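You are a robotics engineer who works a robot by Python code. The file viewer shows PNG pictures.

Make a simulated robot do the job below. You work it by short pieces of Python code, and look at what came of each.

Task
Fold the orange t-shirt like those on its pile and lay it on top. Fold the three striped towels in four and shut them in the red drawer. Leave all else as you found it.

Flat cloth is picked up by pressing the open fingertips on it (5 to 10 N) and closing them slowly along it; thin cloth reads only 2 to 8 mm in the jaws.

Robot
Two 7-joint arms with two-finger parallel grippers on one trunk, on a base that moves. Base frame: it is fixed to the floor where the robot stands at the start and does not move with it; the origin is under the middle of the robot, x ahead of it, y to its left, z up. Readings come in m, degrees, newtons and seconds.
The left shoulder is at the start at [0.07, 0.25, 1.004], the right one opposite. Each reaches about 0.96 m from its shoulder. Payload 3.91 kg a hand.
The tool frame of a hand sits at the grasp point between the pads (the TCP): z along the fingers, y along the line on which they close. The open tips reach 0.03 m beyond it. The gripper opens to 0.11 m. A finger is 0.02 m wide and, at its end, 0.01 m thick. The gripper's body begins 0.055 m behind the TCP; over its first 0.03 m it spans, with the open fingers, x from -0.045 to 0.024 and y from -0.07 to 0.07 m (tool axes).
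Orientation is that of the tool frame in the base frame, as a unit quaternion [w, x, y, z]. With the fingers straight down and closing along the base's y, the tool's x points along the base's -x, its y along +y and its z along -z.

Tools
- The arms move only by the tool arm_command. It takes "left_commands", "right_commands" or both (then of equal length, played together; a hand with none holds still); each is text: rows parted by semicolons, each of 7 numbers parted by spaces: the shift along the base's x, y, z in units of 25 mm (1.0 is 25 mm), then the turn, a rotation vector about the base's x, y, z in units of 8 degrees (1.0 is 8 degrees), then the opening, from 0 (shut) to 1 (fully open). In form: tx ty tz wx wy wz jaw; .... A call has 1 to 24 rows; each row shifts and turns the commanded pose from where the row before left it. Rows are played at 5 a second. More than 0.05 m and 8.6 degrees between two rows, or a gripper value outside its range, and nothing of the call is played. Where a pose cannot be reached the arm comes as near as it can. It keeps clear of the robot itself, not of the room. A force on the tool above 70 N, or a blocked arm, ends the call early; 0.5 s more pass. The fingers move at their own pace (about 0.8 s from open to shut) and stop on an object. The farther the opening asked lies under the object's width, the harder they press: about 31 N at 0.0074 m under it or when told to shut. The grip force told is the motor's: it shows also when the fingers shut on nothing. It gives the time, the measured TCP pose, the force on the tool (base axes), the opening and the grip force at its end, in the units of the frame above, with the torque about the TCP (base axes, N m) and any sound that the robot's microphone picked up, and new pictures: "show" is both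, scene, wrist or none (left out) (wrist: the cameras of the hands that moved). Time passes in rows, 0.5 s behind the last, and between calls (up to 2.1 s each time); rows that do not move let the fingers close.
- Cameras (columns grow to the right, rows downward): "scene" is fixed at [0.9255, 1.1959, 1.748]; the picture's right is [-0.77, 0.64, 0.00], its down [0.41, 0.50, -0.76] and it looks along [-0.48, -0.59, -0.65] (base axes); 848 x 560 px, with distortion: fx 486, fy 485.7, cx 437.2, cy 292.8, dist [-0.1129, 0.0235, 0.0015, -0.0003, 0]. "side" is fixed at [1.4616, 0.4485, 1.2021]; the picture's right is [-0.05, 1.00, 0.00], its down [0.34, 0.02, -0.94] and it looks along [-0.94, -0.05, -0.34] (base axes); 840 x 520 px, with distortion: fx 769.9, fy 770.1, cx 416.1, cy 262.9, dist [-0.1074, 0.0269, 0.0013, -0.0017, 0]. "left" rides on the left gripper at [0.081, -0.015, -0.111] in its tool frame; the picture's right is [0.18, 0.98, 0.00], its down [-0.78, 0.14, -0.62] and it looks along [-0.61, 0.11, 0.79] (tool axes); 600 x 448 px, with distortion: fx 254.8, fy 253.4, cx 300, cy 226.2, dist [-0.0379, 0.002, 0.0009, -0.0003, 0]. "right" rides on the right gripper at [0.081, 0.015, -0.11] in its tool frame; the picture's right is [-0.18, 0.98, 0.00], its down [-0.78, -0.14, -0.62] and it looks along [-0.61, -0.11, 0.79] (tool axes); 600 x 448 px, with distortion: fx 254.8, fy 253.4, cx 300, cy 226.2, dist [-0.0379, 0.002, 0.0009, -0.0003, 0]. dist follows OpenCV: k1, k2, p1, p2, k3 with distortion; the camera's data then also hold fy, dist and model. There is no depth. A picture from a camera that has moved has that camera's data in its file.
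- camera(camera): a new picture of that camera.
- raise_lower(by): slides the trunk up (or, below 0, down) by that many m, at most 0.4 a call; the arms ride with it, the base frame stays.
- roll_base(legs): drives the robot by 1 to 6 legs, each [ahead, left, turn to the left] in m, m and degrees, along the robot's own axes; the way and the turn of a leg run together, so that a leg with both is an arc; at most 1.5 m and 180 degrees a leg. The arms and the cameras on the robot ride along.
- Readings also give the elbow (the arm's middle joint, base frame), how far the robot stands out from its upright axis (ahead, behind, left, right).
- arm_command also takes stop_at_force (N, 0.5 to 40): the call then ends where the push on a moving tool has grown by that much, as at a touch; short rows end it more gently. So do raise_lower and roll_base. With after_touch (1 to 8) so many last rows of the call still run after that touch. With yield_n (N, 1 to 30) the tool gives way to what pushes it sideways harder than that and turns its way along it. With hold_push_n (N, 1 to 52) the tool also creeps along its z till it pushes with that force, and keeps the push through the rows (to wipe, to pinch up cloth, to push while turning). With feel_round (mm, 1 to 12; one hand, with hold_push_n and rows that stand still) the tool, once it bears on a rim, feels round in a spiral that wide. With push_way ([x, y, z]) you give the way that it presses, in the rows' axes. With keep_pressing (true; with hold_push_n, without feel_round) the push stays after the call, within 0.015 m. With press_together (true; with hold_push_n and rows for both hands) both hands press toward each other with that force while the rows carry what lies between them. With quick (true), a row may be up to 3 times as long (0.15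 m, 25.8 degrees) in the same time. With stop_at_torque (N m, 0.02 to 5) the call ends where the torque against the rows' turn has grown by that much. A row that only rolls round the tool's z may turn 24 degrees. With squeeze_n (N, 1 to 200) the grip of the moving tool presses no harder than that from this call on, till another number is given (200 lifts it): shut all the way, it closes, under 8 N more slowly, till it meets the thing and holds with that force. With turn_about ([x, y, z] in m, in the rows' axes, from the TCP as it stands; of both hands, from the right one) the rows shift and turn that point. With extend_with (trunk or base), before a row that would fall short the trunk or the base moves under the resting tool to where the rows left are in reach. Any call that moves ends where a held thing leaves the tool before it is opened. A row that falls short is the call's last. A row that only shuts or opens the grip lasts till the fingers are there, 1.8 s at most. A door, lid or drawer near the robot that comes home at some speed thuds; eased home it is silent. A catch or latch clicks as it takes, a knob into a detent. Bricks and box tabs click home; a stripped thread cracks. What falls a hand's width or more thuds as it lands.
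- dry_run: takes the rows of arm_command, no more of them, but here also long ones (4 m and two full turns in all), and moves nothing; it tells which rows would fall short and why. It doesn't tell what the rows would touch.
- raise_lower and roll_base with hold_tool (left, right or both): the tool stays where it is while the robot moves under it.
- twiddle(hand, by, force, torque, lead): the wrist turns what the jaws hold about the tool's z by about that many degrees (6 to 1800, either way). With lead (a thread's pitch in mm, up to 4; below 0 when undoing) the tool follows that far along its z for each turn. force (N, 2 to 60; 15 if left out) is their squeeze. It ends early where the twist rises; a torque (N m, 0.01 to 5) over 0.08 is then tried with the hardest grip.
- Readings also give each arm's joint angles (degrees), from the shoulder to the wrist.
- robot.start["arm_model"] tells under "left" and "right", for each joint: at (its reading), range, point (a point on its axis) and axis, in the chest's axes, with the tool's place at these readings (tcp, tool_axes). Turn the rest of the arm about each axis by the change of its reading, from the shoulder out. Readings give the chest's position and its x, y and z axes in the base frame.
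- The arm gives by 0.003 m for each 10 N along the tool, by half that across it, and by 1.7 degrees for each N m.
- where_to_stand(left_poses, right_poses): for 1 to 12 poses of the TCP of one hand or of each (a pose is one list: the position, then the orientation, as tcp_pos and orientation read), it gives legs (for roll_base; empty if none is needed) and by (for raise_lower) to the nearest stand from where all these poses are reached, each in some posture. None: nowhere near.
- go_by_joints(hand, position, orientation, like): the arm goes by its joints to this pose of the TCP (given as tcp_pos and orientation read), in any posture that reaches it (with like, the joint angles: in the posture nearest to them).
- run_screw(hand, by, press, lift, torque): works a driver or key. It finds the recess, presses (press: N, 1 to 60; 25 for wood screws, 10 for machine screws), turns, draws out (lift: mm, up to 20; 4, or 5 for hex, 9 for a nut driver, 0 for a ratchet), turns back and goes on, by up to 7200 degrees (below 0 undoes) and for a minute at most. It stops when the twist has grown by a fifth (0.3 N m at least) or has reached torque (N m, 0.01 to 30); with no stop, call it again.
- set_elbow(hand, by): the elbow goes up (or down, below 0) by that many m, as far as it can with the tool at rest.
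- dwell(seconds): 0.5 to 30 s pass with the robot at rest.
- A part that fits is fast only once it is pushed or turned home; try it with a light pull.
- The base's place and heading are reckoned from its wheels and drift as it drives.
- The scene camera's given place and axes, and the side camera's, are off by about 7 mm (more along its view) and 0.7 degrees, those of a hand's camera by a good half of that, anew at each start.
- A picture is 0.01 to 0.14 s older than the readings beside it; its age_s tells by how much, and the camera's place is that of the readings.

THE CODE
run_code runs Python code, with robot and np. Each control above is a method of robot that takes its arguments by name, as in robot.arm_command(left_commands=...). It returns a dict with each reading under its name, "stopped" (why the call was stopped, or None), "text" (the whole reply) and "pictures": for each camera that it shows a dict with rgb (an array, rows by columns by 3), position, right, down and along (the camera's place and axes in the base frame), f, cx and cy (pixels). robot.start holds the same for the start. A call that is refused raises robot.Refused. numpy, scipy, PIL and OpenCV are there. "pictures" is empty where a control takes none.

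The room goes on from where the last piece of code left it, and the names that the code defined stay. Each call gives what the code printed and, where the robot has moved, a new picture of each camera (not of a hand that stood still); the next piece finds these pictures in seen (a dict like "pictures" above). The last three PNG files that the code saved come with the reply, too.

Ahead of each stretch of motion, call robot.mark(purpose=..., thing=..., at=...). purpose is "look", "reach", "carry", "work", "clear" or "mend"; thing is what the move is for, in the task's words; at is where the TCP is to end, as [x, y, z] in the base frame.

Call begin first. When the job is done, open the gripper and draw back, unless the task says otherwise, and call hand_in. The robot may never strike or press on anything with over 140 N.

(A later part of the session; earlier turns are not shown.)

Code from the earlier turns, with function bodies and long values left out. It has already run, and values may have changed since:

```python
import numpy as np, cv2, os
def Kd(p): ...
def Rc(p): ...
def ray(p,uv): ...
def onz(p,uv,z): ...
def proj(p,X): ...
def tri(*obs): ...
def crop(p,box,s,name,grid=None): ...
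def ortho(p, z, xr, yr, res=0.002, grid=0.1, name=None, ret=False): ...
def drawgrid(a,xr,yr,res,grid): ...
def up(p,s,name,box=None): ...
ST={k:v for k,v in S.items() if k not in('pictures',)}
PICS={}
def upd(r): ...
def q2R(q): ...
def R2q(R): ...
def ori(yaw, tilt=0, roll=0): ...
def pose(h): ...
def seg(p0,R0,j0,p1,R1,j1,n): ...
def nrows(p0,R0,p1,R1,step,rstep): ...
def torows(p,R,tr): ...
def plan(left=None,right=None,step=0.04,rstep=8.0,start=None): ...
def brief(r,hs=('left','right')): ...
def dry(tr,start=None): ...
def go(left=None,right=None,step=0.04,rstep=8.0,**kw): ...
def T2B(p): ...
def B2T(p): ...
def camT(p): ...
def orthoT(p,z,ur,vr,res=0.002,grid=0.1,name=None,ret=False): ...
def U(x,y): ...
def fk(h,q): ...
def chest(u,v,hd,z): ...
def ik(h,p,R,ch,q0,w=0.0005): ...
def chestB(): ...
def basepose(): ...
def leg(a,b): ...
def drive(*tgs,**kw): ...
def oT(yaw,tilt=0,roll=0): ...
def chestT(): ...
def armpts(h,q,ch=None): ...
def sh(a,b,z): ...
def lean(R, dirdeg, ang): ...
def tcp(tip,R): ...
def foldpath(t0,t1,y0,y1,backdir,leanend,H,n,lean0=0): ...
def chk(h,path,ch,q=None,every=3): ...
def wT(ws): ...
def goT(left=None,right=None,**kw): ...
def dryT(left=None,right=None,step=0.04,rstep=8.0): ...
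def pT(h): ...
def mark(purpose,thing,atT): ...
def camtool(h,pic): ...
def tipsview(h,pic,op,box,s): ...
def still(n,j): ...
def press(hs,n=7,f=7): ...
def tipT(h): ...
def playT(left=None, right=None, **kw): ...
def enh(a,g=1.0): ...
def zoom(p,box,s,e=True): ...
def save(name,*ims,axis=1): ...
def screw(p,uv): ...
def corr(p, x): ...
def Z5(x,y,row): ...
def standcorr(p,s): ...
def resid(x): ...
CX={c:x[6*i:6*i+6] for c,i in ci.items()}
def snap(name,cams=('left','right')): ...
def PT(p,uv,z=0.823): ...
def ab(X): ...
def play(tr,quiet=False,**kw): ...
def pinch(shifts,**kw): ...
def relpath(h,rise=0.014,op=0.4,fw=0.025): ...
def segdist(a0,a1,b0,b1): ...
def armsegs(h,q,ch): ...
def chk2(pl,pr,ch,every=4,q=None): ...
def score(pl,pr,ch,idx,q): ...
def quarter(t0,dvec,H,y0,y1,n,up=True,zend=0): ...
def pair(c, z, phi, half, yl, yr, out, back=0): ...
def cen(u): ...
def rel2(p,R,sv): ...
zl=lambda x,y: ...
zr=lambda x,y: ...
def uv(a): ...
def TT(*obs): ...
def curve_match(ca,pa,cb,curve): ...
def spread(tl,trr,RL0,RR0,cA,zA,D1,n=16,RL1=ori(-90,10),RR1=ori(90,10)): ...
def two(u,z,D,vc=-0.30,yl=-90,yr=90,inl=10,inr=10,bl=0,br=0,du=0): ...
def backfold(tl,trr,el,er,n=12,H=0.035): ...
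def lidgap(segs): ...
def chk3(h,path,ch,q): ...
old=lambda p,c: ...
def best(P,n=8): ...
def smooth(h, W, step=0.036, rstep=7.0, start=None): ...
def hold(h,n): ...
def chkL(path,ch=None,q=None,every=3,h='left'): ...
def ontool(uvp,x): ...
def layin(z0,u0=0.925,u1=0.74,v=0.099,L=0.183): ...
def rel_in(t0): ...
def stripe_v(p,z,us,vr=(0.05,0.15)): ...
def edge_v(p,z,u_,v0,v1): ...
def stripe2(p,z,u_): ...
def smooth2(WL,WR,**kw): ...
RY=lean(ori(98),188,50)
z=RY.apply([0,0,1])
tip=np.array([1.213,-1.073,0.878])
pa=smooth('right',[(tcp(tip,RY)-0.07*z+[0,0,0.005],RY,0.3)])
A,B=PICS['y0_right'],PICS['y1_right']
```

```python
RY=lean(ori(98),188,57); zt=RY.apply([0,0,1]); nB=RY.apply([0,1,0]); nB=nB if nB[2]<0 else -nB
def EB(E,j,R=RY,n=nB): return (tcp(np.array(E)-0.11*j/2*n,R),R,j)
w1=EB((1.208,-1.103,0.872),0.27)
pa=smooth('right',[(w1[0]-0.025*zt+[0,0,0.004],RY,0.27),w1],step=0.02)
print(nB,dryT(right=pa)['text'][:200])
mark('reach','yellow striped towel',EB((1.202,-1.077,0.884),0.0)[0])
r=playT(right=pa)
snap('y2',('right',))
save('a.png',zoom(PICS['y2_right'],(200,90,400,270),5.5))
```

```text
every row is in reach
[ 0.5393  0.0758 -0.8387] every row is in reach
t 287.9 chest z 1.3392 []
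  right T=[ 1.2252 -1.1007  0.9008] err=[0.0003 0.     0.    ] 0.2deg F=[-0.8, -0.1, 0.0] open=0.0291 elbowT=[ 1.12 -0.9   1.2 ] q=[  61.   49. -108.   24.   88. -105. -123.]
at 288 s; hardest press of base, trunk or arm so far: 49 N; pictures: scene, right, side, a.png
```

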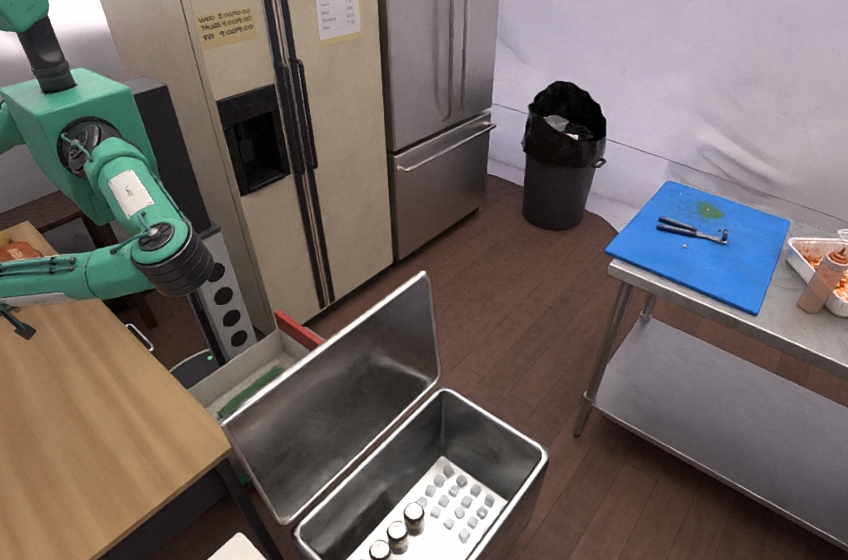

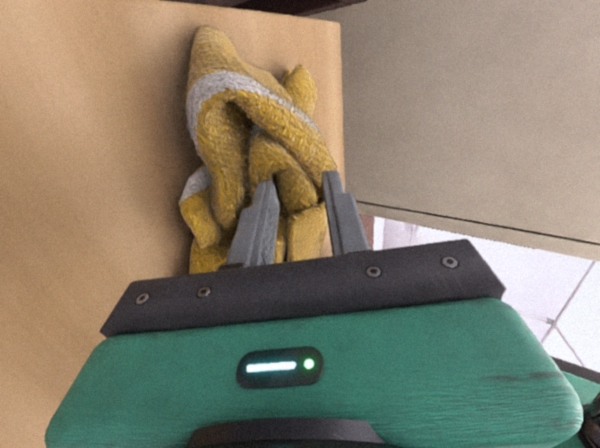

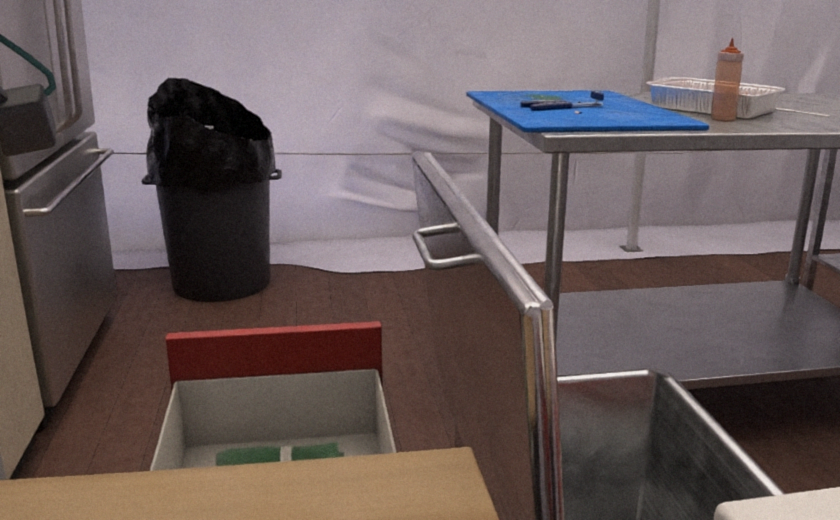

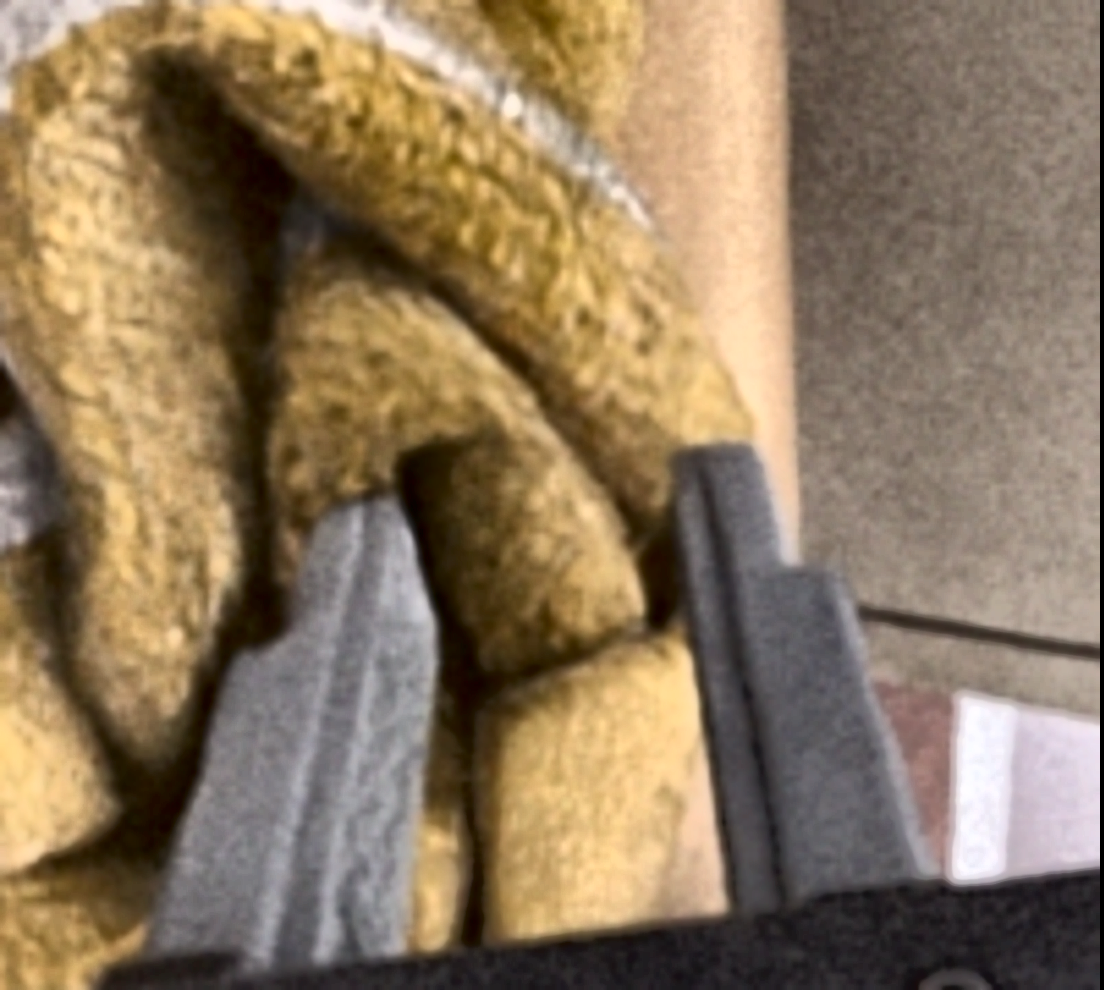

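```python
C=PICS['y2_right']
X,e=TT((A,(285.3,147.3)),(B,(292.5,132.5)),(C,(287.5,218))); print(X,e)
p,R=pT('right'); print('corner in tool',R.inv().apply(X-p),'2nd fold',R.inv().apply(np.array([1.226,-1.077,0.877])-p), 'nB in tool',R.inv().apply(nB))
pa=[EB((1.207,-1.096,0.873),0.27),EB((1.206,-1.089,0.876),0.26),EB((1.202,-1.085,0.881),0.24),EB((1.198,-1.080,0.885),0.22),EB((1.197,-1.077,0.886),0.2)]
r=playT(right=pa)
snap('y3',('right',))
save('a.png',zoom(PICS['y3_right'],(200,90,400,270),5.5))
```

```text
[ 1.2174 -1.0891  0.8845] [0.0035, 0.0022, 0.0047]
corner in tool [-0.0125 -0.0104  0.014 ] 2nd fold [-0.0233 -0.0222  0.0096] nB in tool [-0.0005 -1.     -0.0022]
t 289.5 chest z 1.3391 []
  right T=[ 1.2154 -1.0741  0.9123] err=[-0.0007  0.0001  0.0007] 0.4deg F=[-1.0, -0.7, -0.3] open=0.0219 elbowT=[ 1.09 -0.94  1.23] q=[  65.   56. -110.   42.   90. -106. -113.]
at 290 s; hardest press of base, trunk or arm so far: 49 N; pictures: scene, right, side, a.png
```

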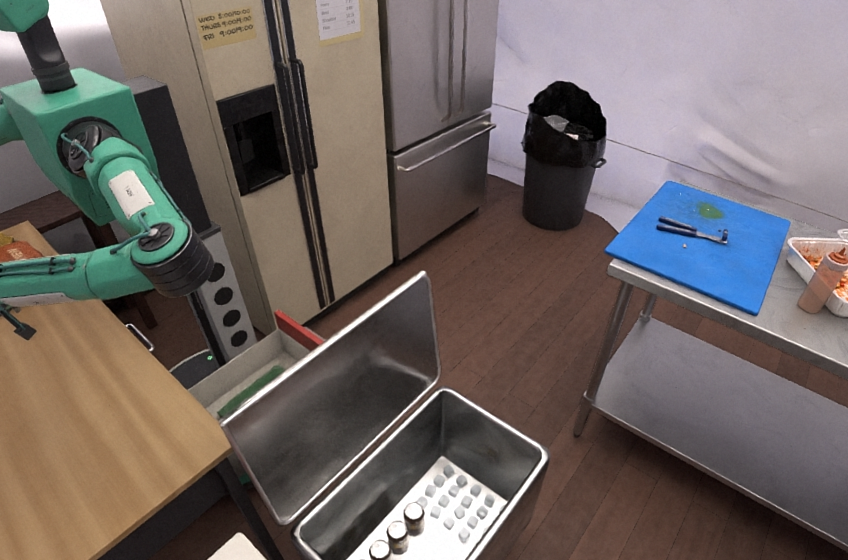

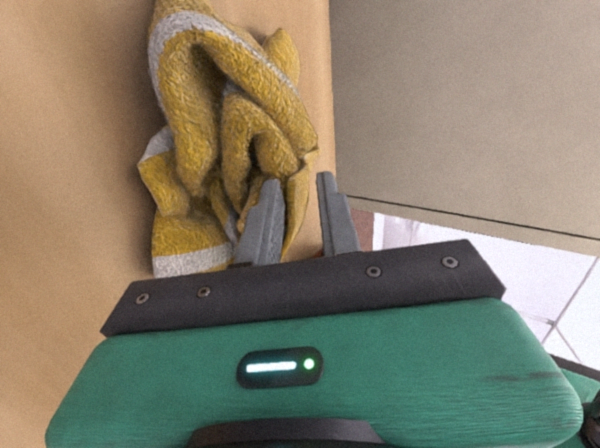

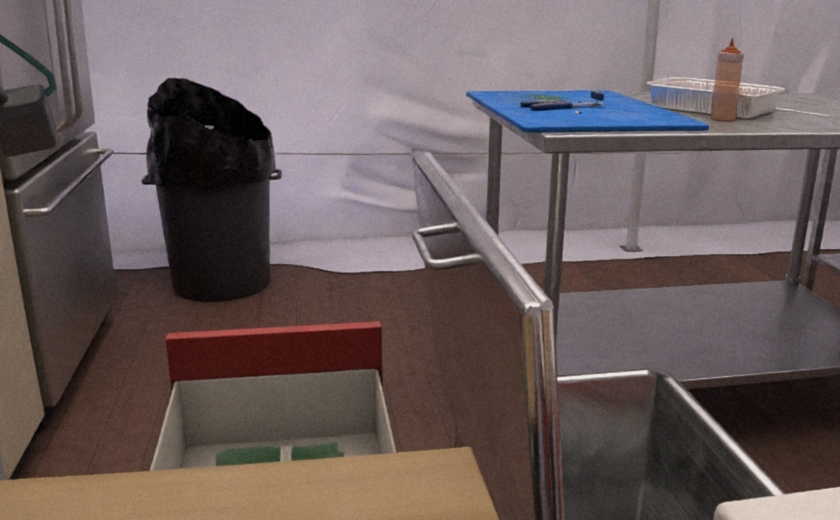

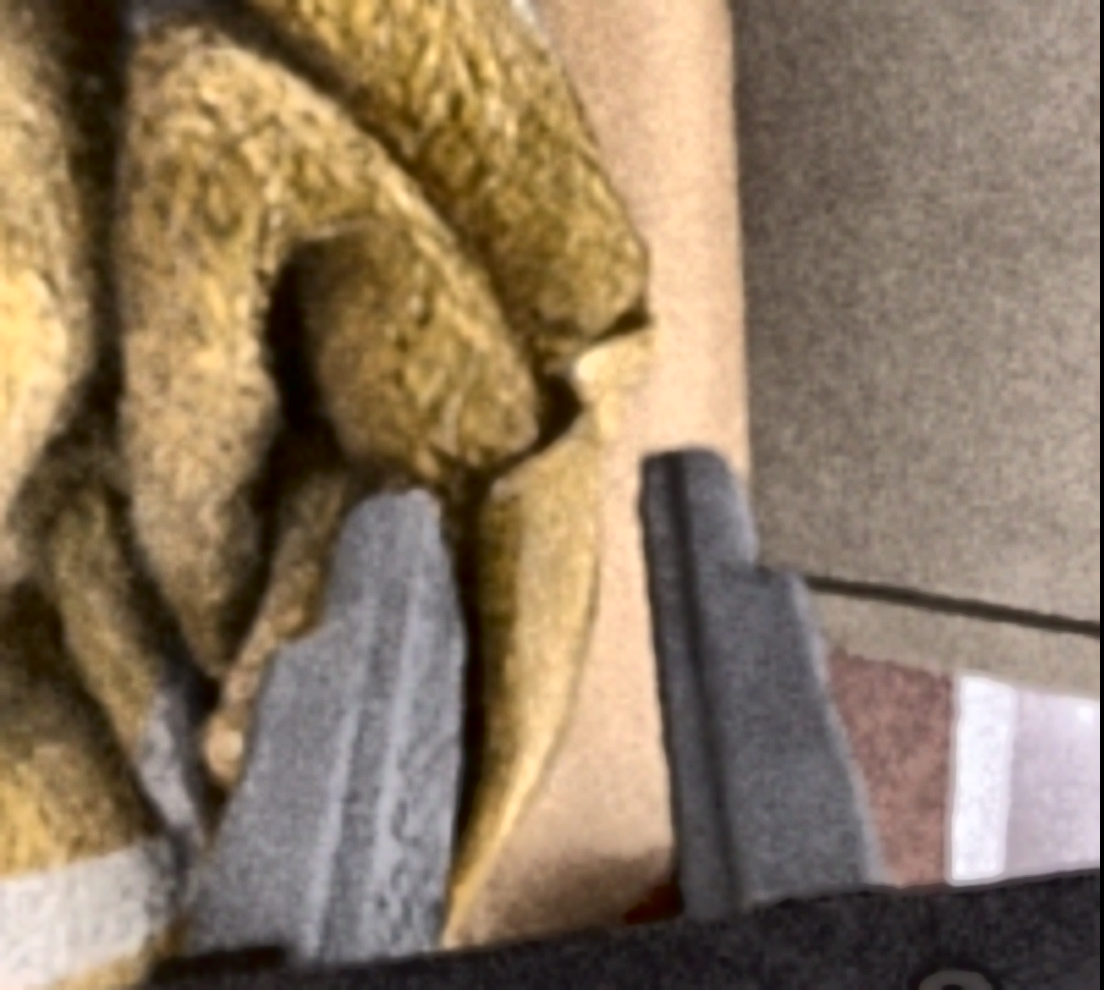

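```python
Dd=PICS['y3_right']; P,R=pose('right')
def tray(p,uvp,h='right'):
    P,R=pose(h); d=np.array(ray(p,uvp)).ravel()[:3]; return R.inv().apply(np.array(p['position'])-P),R.inv().apply(d)
for q_ in[(289.5,178),(288,200),(287.5,225),(283,257),(305,165),(279,181),(284.5,206),(317,173)]:
    o,d=tray(Dd,q_); print(q_,[np.round(o+d*(z-o[2])/d[2],4).tolist() for z in(0.0,0.01,0.02,0.03,0.04)])
crop(Dd,(250,140,340,265),9,'a.png',grid=10)
snap('y3',('left',))
save('b.png',zoom(PICS['y3_left'],(220,150,300,260),9))
```

```text
(289.5, 178) [[0.0244, 0.0008, -0.0], [0.0194, -0.0005, 0.01], [0.0145, -0.0019, 0.02], [0.0096, -0.0032, 0.03], [0.0046, -0.0046, 0.04]]
(288, 200) [[0.0125, -0.0024, 0.0], [0.0064, -0.004, 0.01], [0.0004, -0.0057, 0.02], [-0.0057, -0.0073, 0.03], [-0.0117, -0.009, 0.04]]
(287.5, 225) [[-0.0031, -0.0059, 0.0], [-0.0106, -0.0079, 0.01], [-0.0181, -0.0099, 0.02], [-0.0255, -0.0119, 0.03], [-0.033, -0.0139, 0.04]]
(283, 257) [[-0.0265, -0.0137, 0.0], [-0.0361, -0.0163, 0.01], [-0.0457, -0.019, 0.02], [-0.0553, -0.0217, 0.03], [-0.0649, -0.0244, 0.04]]
(305, 165) [[0.0296, 0.0092, 0.0], [0.0252, 0.0086, 0.01], [0.0207, 0.008, 0.02], [0.0162, 0.0074, 0.03], [0.0118, 0.0068, 0.04]]
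(279, 181) [[0.0237, -0.0044, 0.0], [0.0187, -0.0063, 0.01], [0.0137, -0.0081, 0.02], [0.0087, -0.0099, 0.03], [0.0037, -0.0118, 0.04]]
(284.5, 206) [[0.0092, -0.0049, 0.0], [0.0029, -0.0068, 0.01], [-0.0034, -0.0087, 0.02], [-0.0098, -0.0105, 0.03], [-0.0161, -0.0124, 0.04]]
(317, 173) [[0.0247, 0.014, 0.0], [0.0197, 0.0139, 0.01], [0.0148, 0.0137, 0.02], [0.0099, 0.0136, 0.03], [0.005, 0.0134, 0.04]]
at 290 s; hardest press of base, trunk or arm so far: 49 N; pictures: a.png, b.png
```

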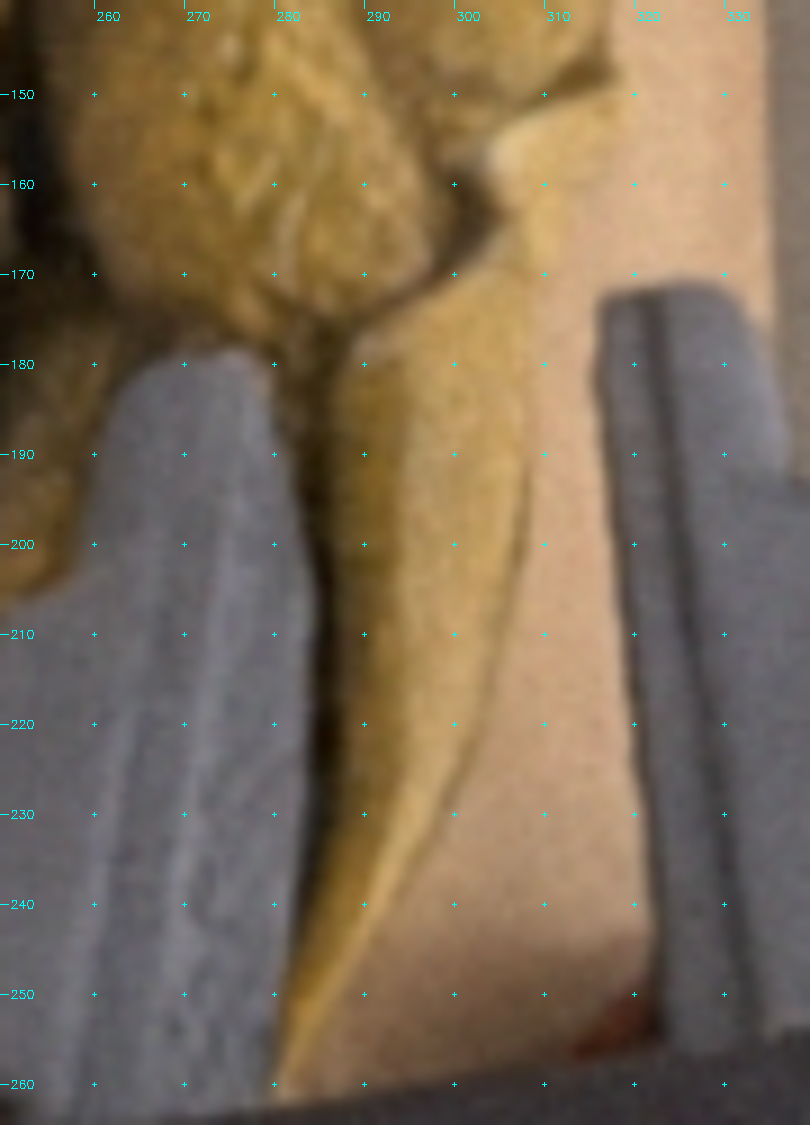

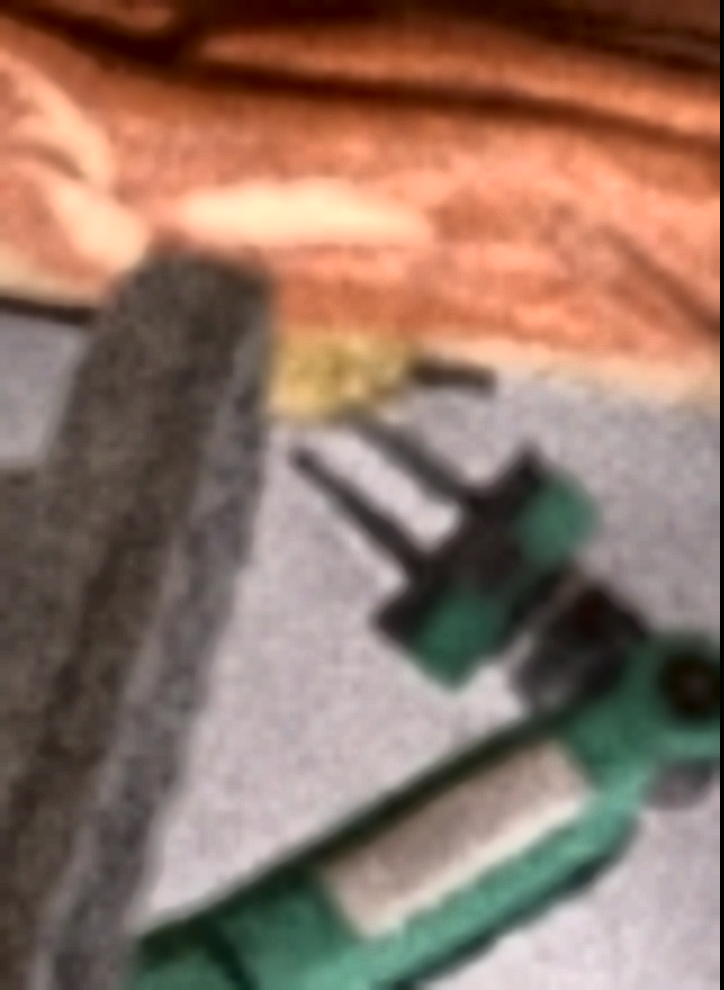

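```python
def avg(cam,n=8):
    ps=[robot.camera(camera=cam)['pictures'][cam] for _ in range(n)]
    p=corr(ps[-1],CX[cam]); p=dict(p); p['rgb']=np.mean([q['rgb'].astype(float) for q in ps],0).round().astype(np.uint8); return p
Lp=avg('left'); Rp=avg('right')
box=(235,175,295,225); s=14
def mk(p,box,s,pts):
    a=zoom(p,box,s,e=False).copy()
    for P_,c in pts:
        q=proj(p,T2B(np.array(P_))[None])[0]; cv2.circle(a,(int((q[0]+.5-box[0])*s),int((q[1]+.5-box[1])*s)),4,c,-1)
    return a
pts=[((1.197,-1.077,0.886),(255,0,0)),((1.217,-1.088,0.901),(0,0,255)),((1.1845,-1.079,0.9045),(0,255,0)),((1.2287,-0.9928,0.8697),(255,0,255))]
save('a.png',mk(PICS['y0_left'],box,s,pts),mk(Lp,box,s,pts))
save('b.png',zoom(Rp,(230,130,350,270),8))
```

```text
at 290 s; hardest press of base, trunk or arm so far: 49 N; pictures: a.png, b.png
```

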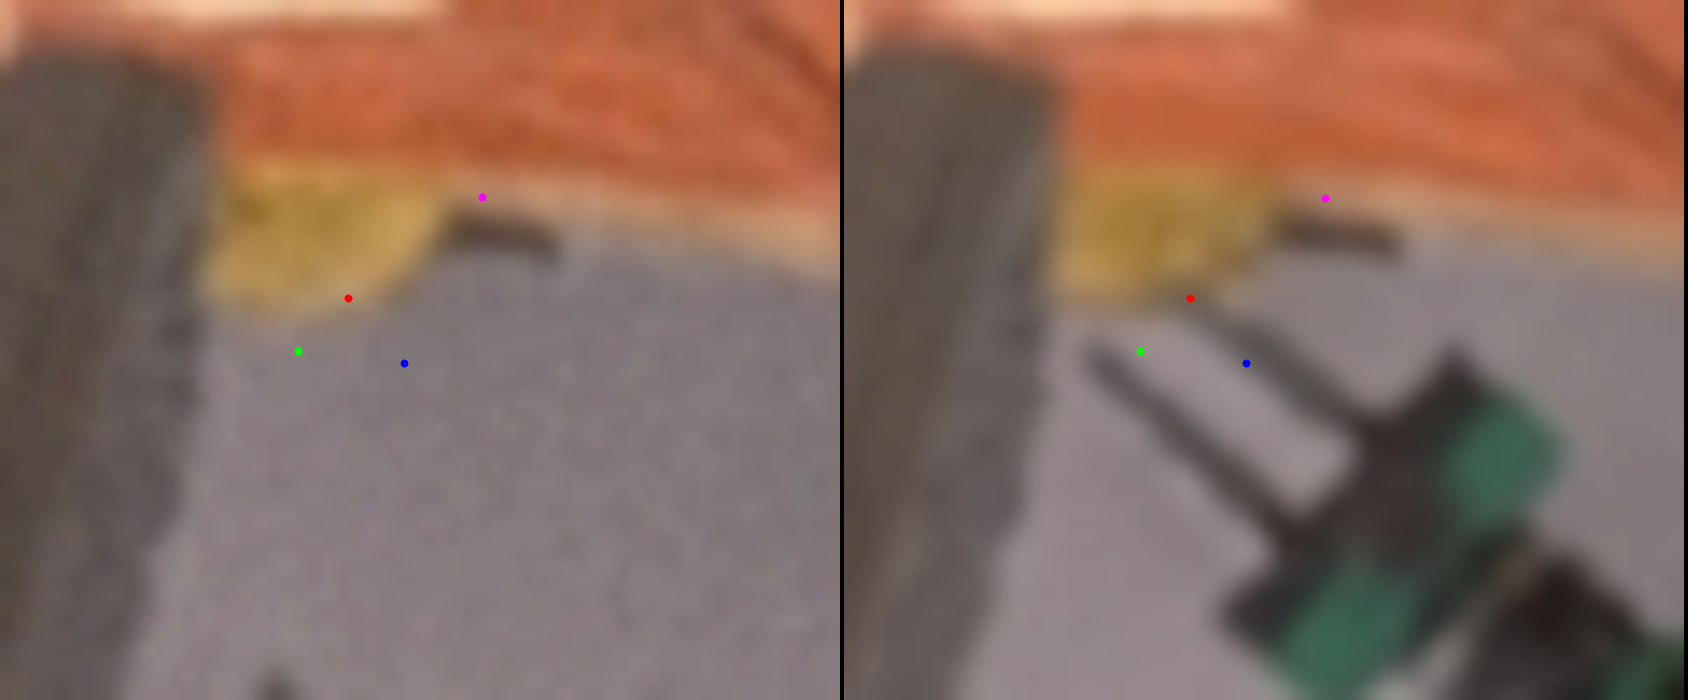

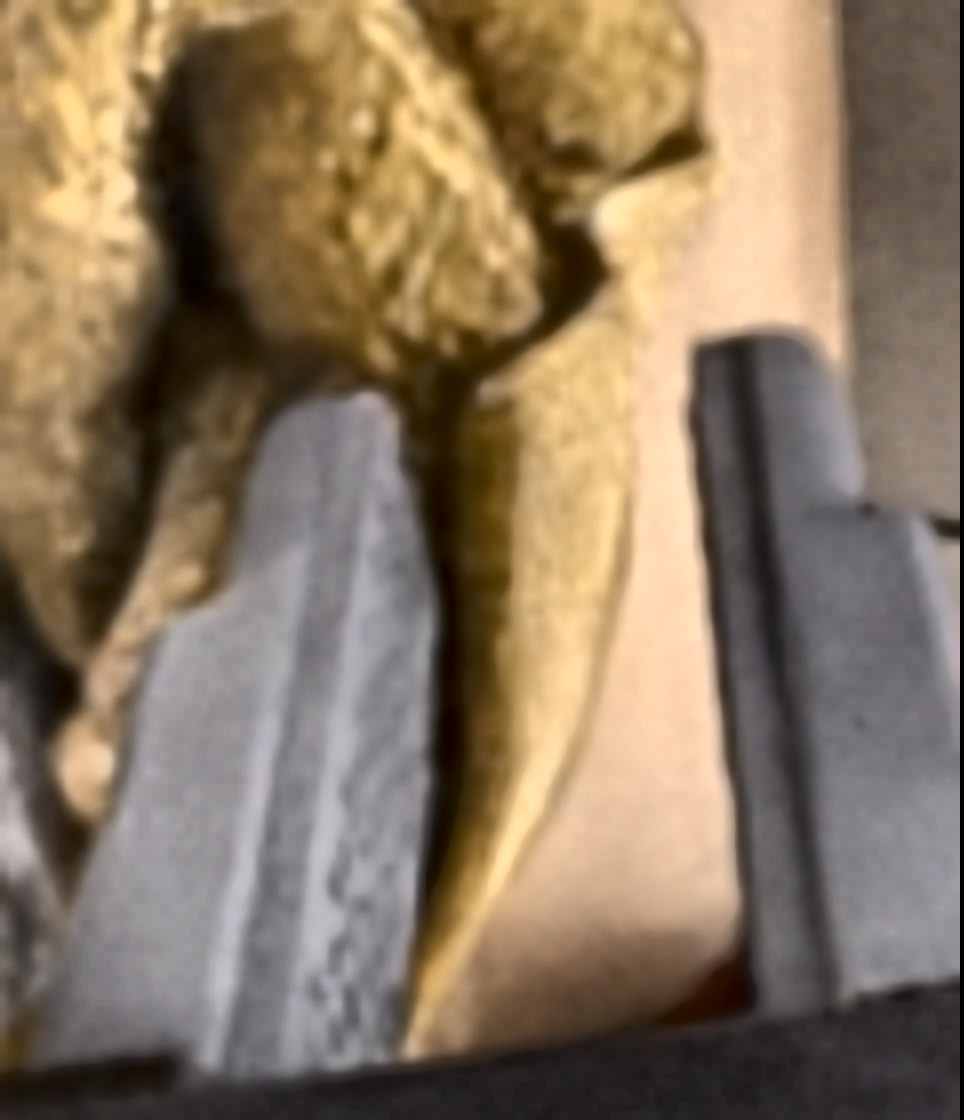

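```python
E0=np.array([1.197,-1.077,0.886])
pa=[EB(E0+0.002*nB,0.27),EB(E0+0.003*nB+0.007*zt,0.33),EB(E0+0.003*nB+0.014*zt,0.34),EB(E0+0.003*nB+0.02*zt,0.34)]
r=playT(right=pa)
Rp=avg('right',4); PICS['y4_right']=Rp; Lp=avg('left')
save('a.png',zoom(Rp,(200,110,380,270),6))
save('b.png',mk(Lp,box,s,[]))
```

```text
t 290.8 chest z 1.3391 []
  right T=[ 1.1971 -1.0767  0.9043] err=[ 0.0002  0.0004 -0.0003] 0.2deg F=[-0.9, -0.4, -0.1] open=0.036 elbowT=[ 1.08 -0.94  1.23] q=[  64.   58. -109.   45.   89. -104. -111.]
at 291 s; hardest press of base, trunk or arm so far: 49 N; pictures: scene, right, side, a.png, b.png
```

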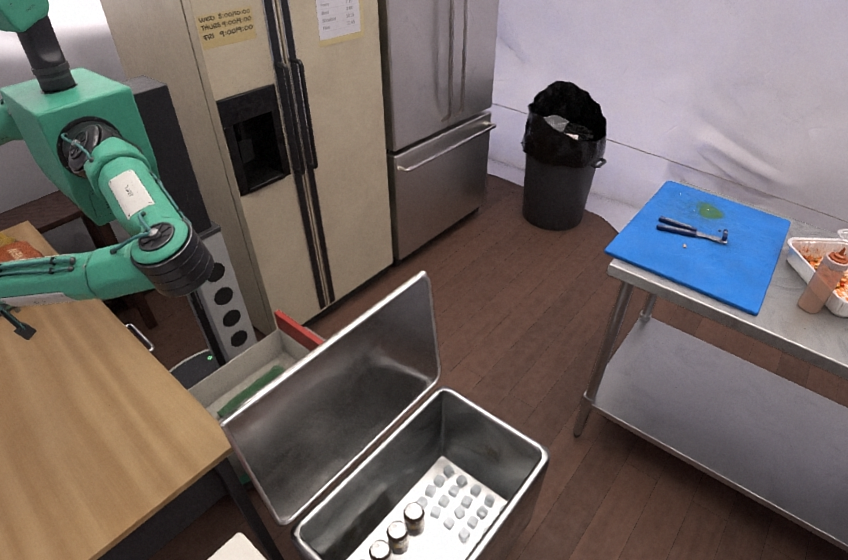

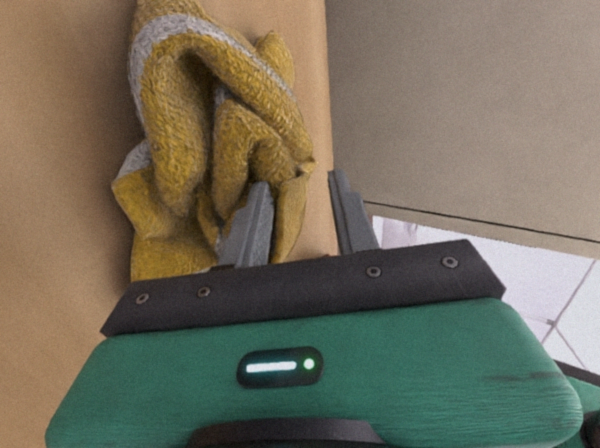

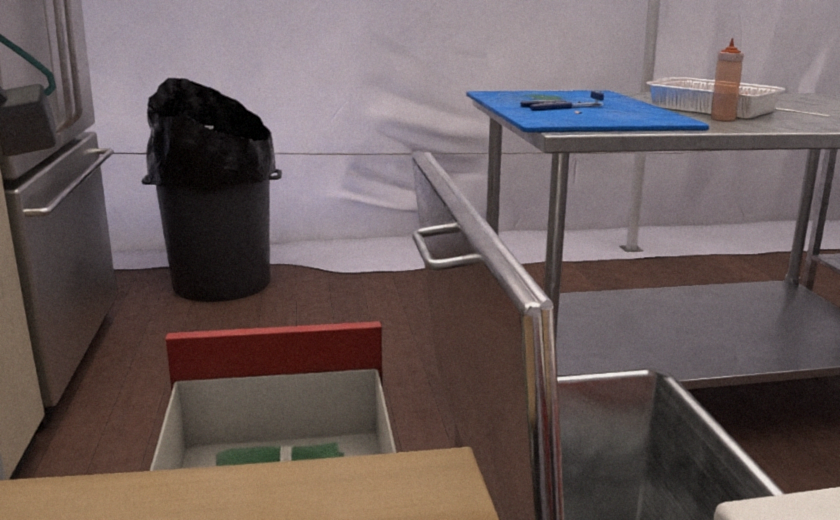

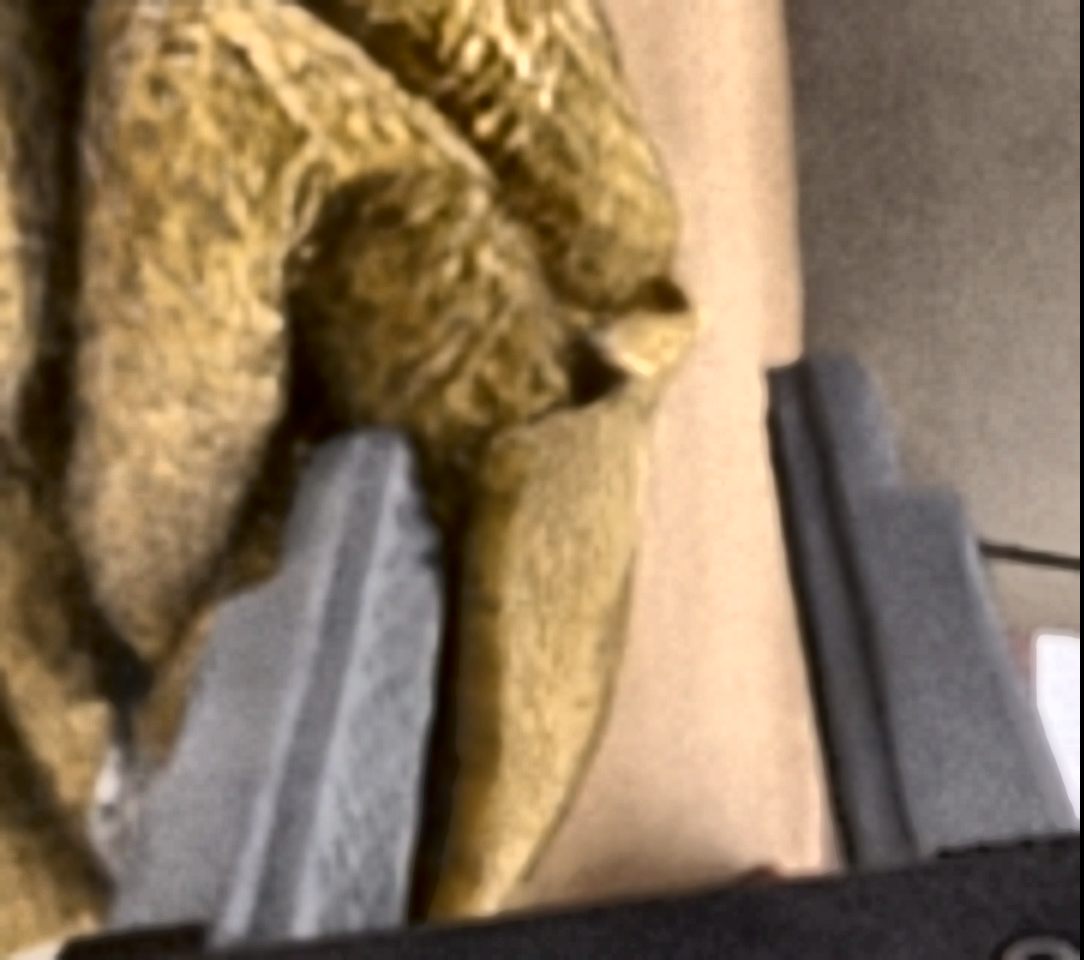

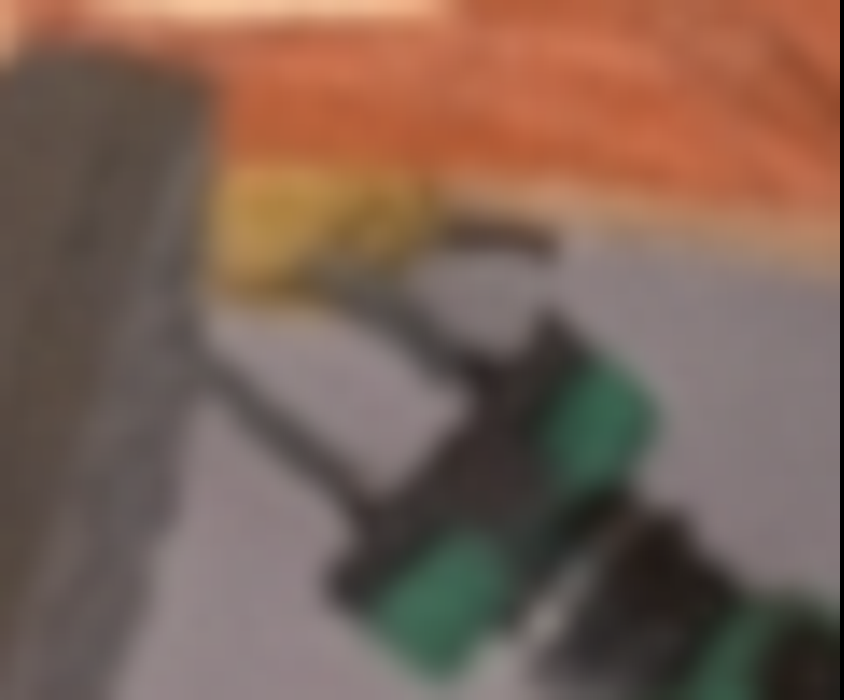

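```python
E1=E0+0.003*nB+0.02*zt; print(E1)
def EBL(E,j,L,yaw=98):
    R=lean(ori(yaw),yaw+90,L); n=-R.apply([0,1,0]); return (tcp(np.array(E)-0.11*j/2*n,R),R,j)
pa=[EBL(E1+np.array([0.003,0,-0.001])*k/7,0.34+(0.30-0.34)*k/7,57+(12-57)*k/7) for k in range(1,8)]
mark('mend','yellow striped towel',pa[-1][0])
r=playT(right=pa)
Rp=avg('right',4); PICS['y5_right']=Rp
save('a.png',zoom(Rp,(200,110,400,280),5.5))
```

```text
[ 1.182  -1.0791  0.8726]
t 292.7 chest z 1.3393 []
  right T=[ 1.1749 -1.0804  0.9051] err=[-0.0003  0.      0.0007] 0.3deg F=[0.0, -0.2, 0.2] open=0.033 elbowT=[ 0.92 -1.01  1.31] q=[  62.   85. -100.   79.   92.  -65. -104.]
at 293 s; hardest press of base, trunk or arm so far: 49 N; pictures: scene, right, side, a.png
```

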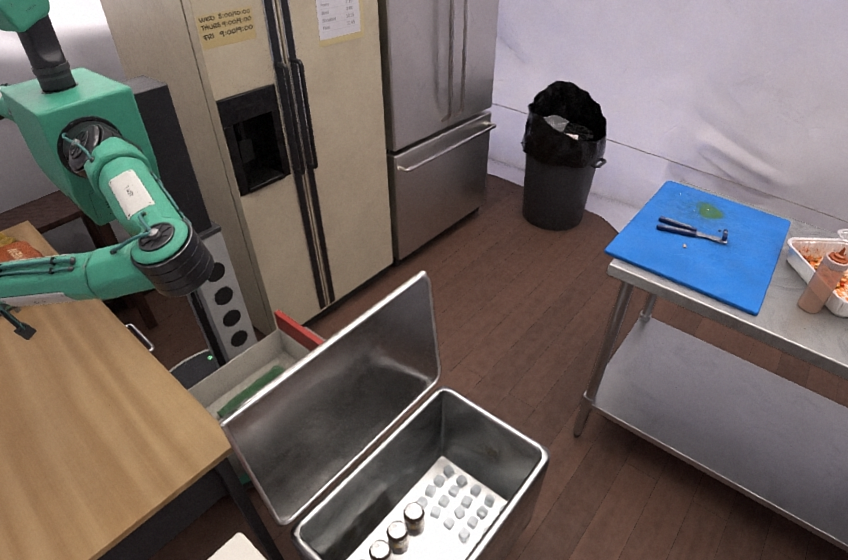

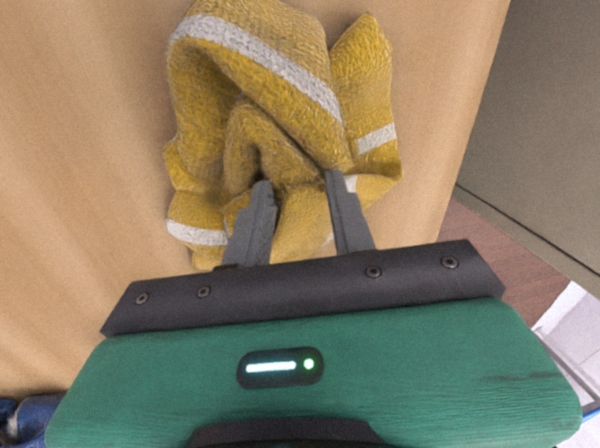

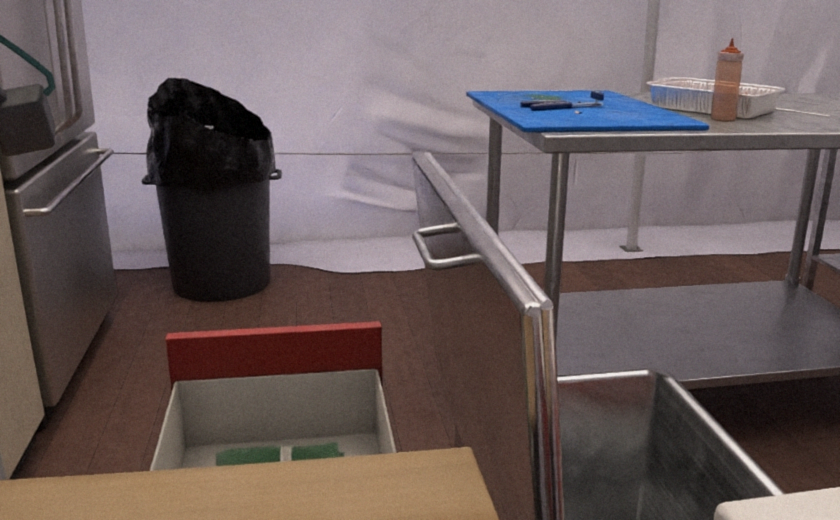

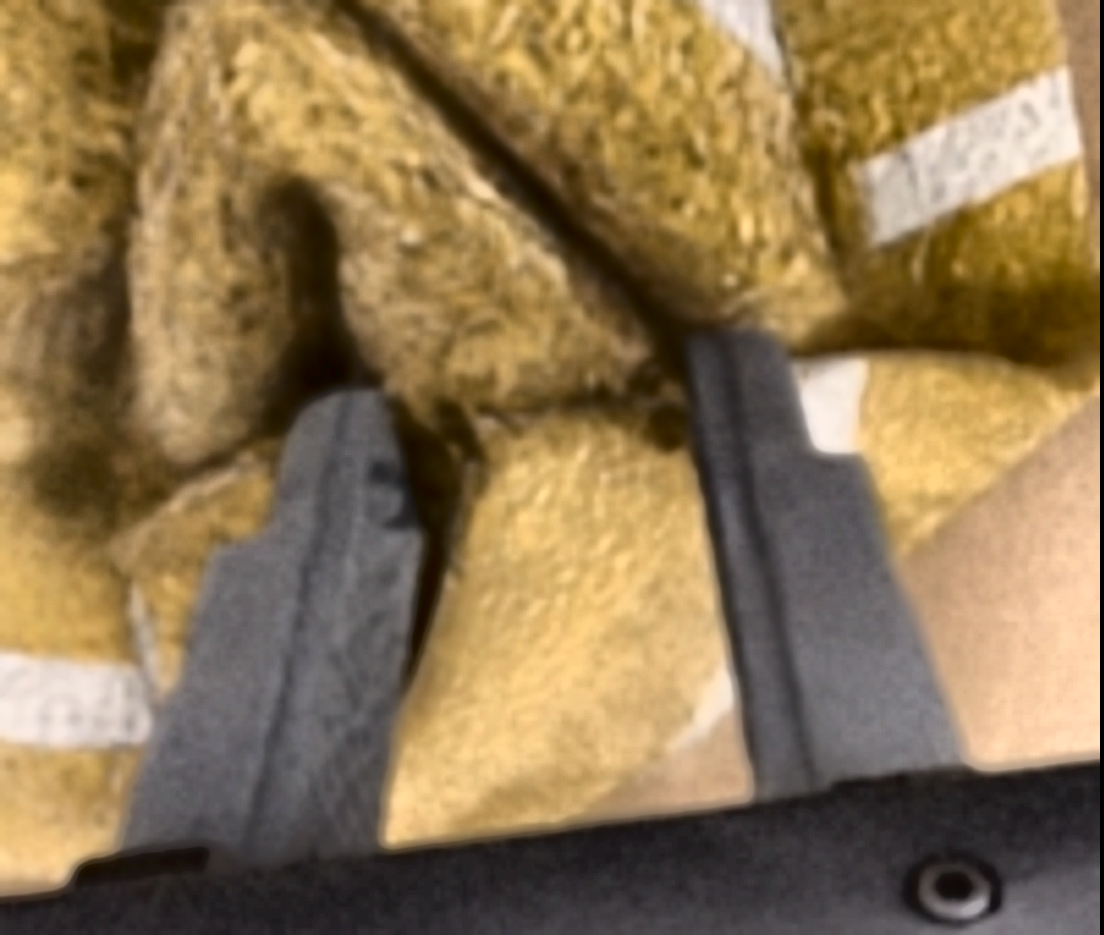

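```python
X,e=TT((PICS['y4_right'],(283.5,183)),(PICS['y5_right'],(287,186.5))); p,R=pT('right')
print(X,e,R.inv().apply(X-p))
X2,e=TT((PICS['y4_right'],(304,173)),(PICS['y5_right'],(318,183))); print(X2,e,R.inv().apply(X2-p))
crop(PICS['y5_right'],(250,150,370,250),9,'a.png',grid=10)
Lp=avg('left'); save('b.png',mk(Lp,box,s,[]))
```

```text
[ 1.1766 -1.0872  0.8809] [0.0009, 0.0009] [ 0.007  -0.0058  0.0235]
[ 1.1585 -1.0881  0.8842] [0.0012, 0.0012] [0.0054 0.0125 0.0241]
at 293 s; hardest press of base, trunk or arm so far: 49 N; pictures: a.png, b.png
```

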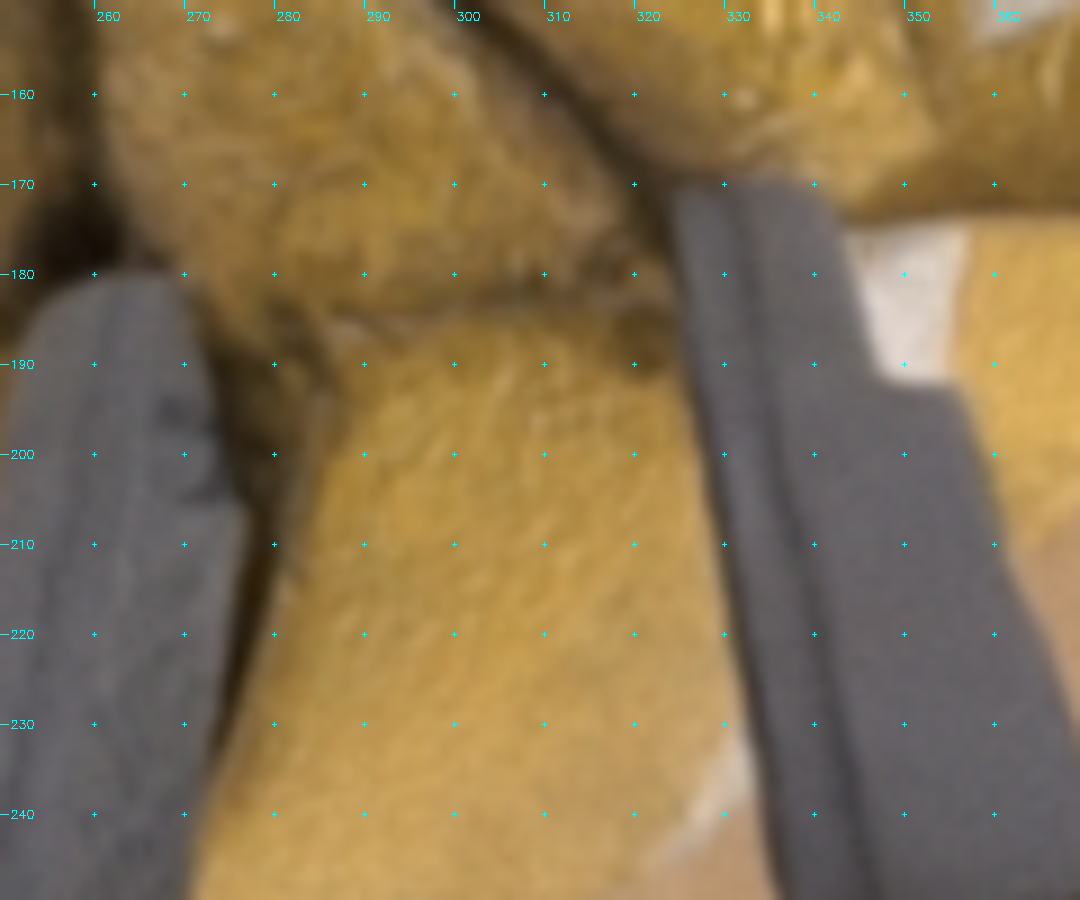

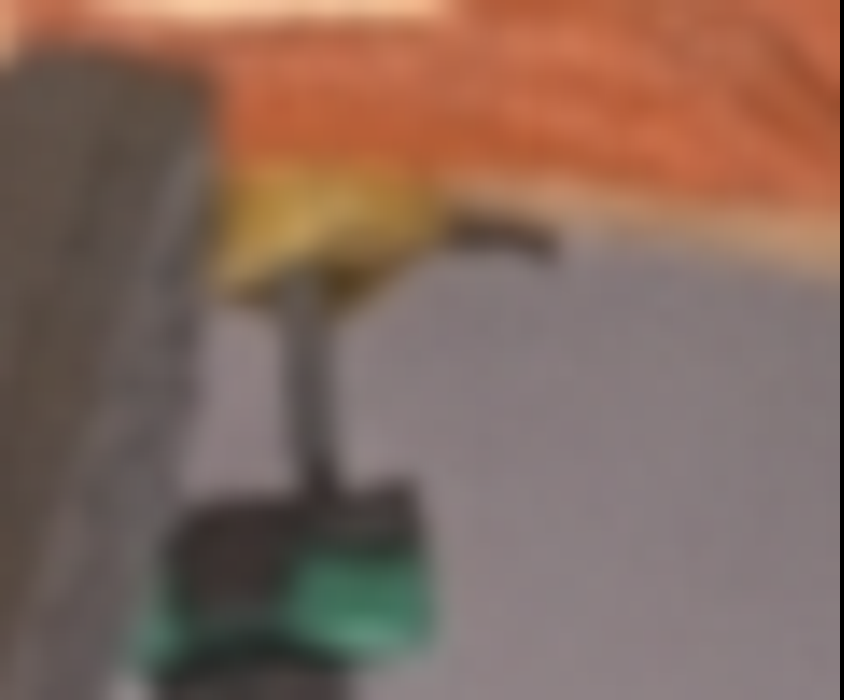

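```python
p,R=pT('right'); z=R.apply([0,0,1])
pa=[(p+z*dz,R,j) for dz,j in[(0.002,0.28),(0.003,0.23),(0.003,0.18),(0.003,0.13),(0.003,0.08),(0.003,0.03),(0.003,0),(0.003,0),(0.003,0)]]
r=playT(right=pa); print(r['right_opening'],r['right_gripper_force'])
Rp=avg('right',4); PICS['y6_right']=Rp
save('a.png',zoom(Rp,(200,110,400,280),5.5))
```

```text
t 295.7 chest z 1.3393 []
  right T=[ 1.1745 -1.0808  0.901 ] err=[ 0.0003 -0.0003 -0.0012] 0.2deg F=[-0.3, 0.3, 0.0] open=0.0049 elbowT=[ 0.92 -1.01  1.31] q=[  62.   85. -100.   78.   92.  -64. -104.]
0.0049 31.1
at 296 s; hardest press of base, trunk or arm so far: 49 N; pictures: scene, right, side, a.png
```

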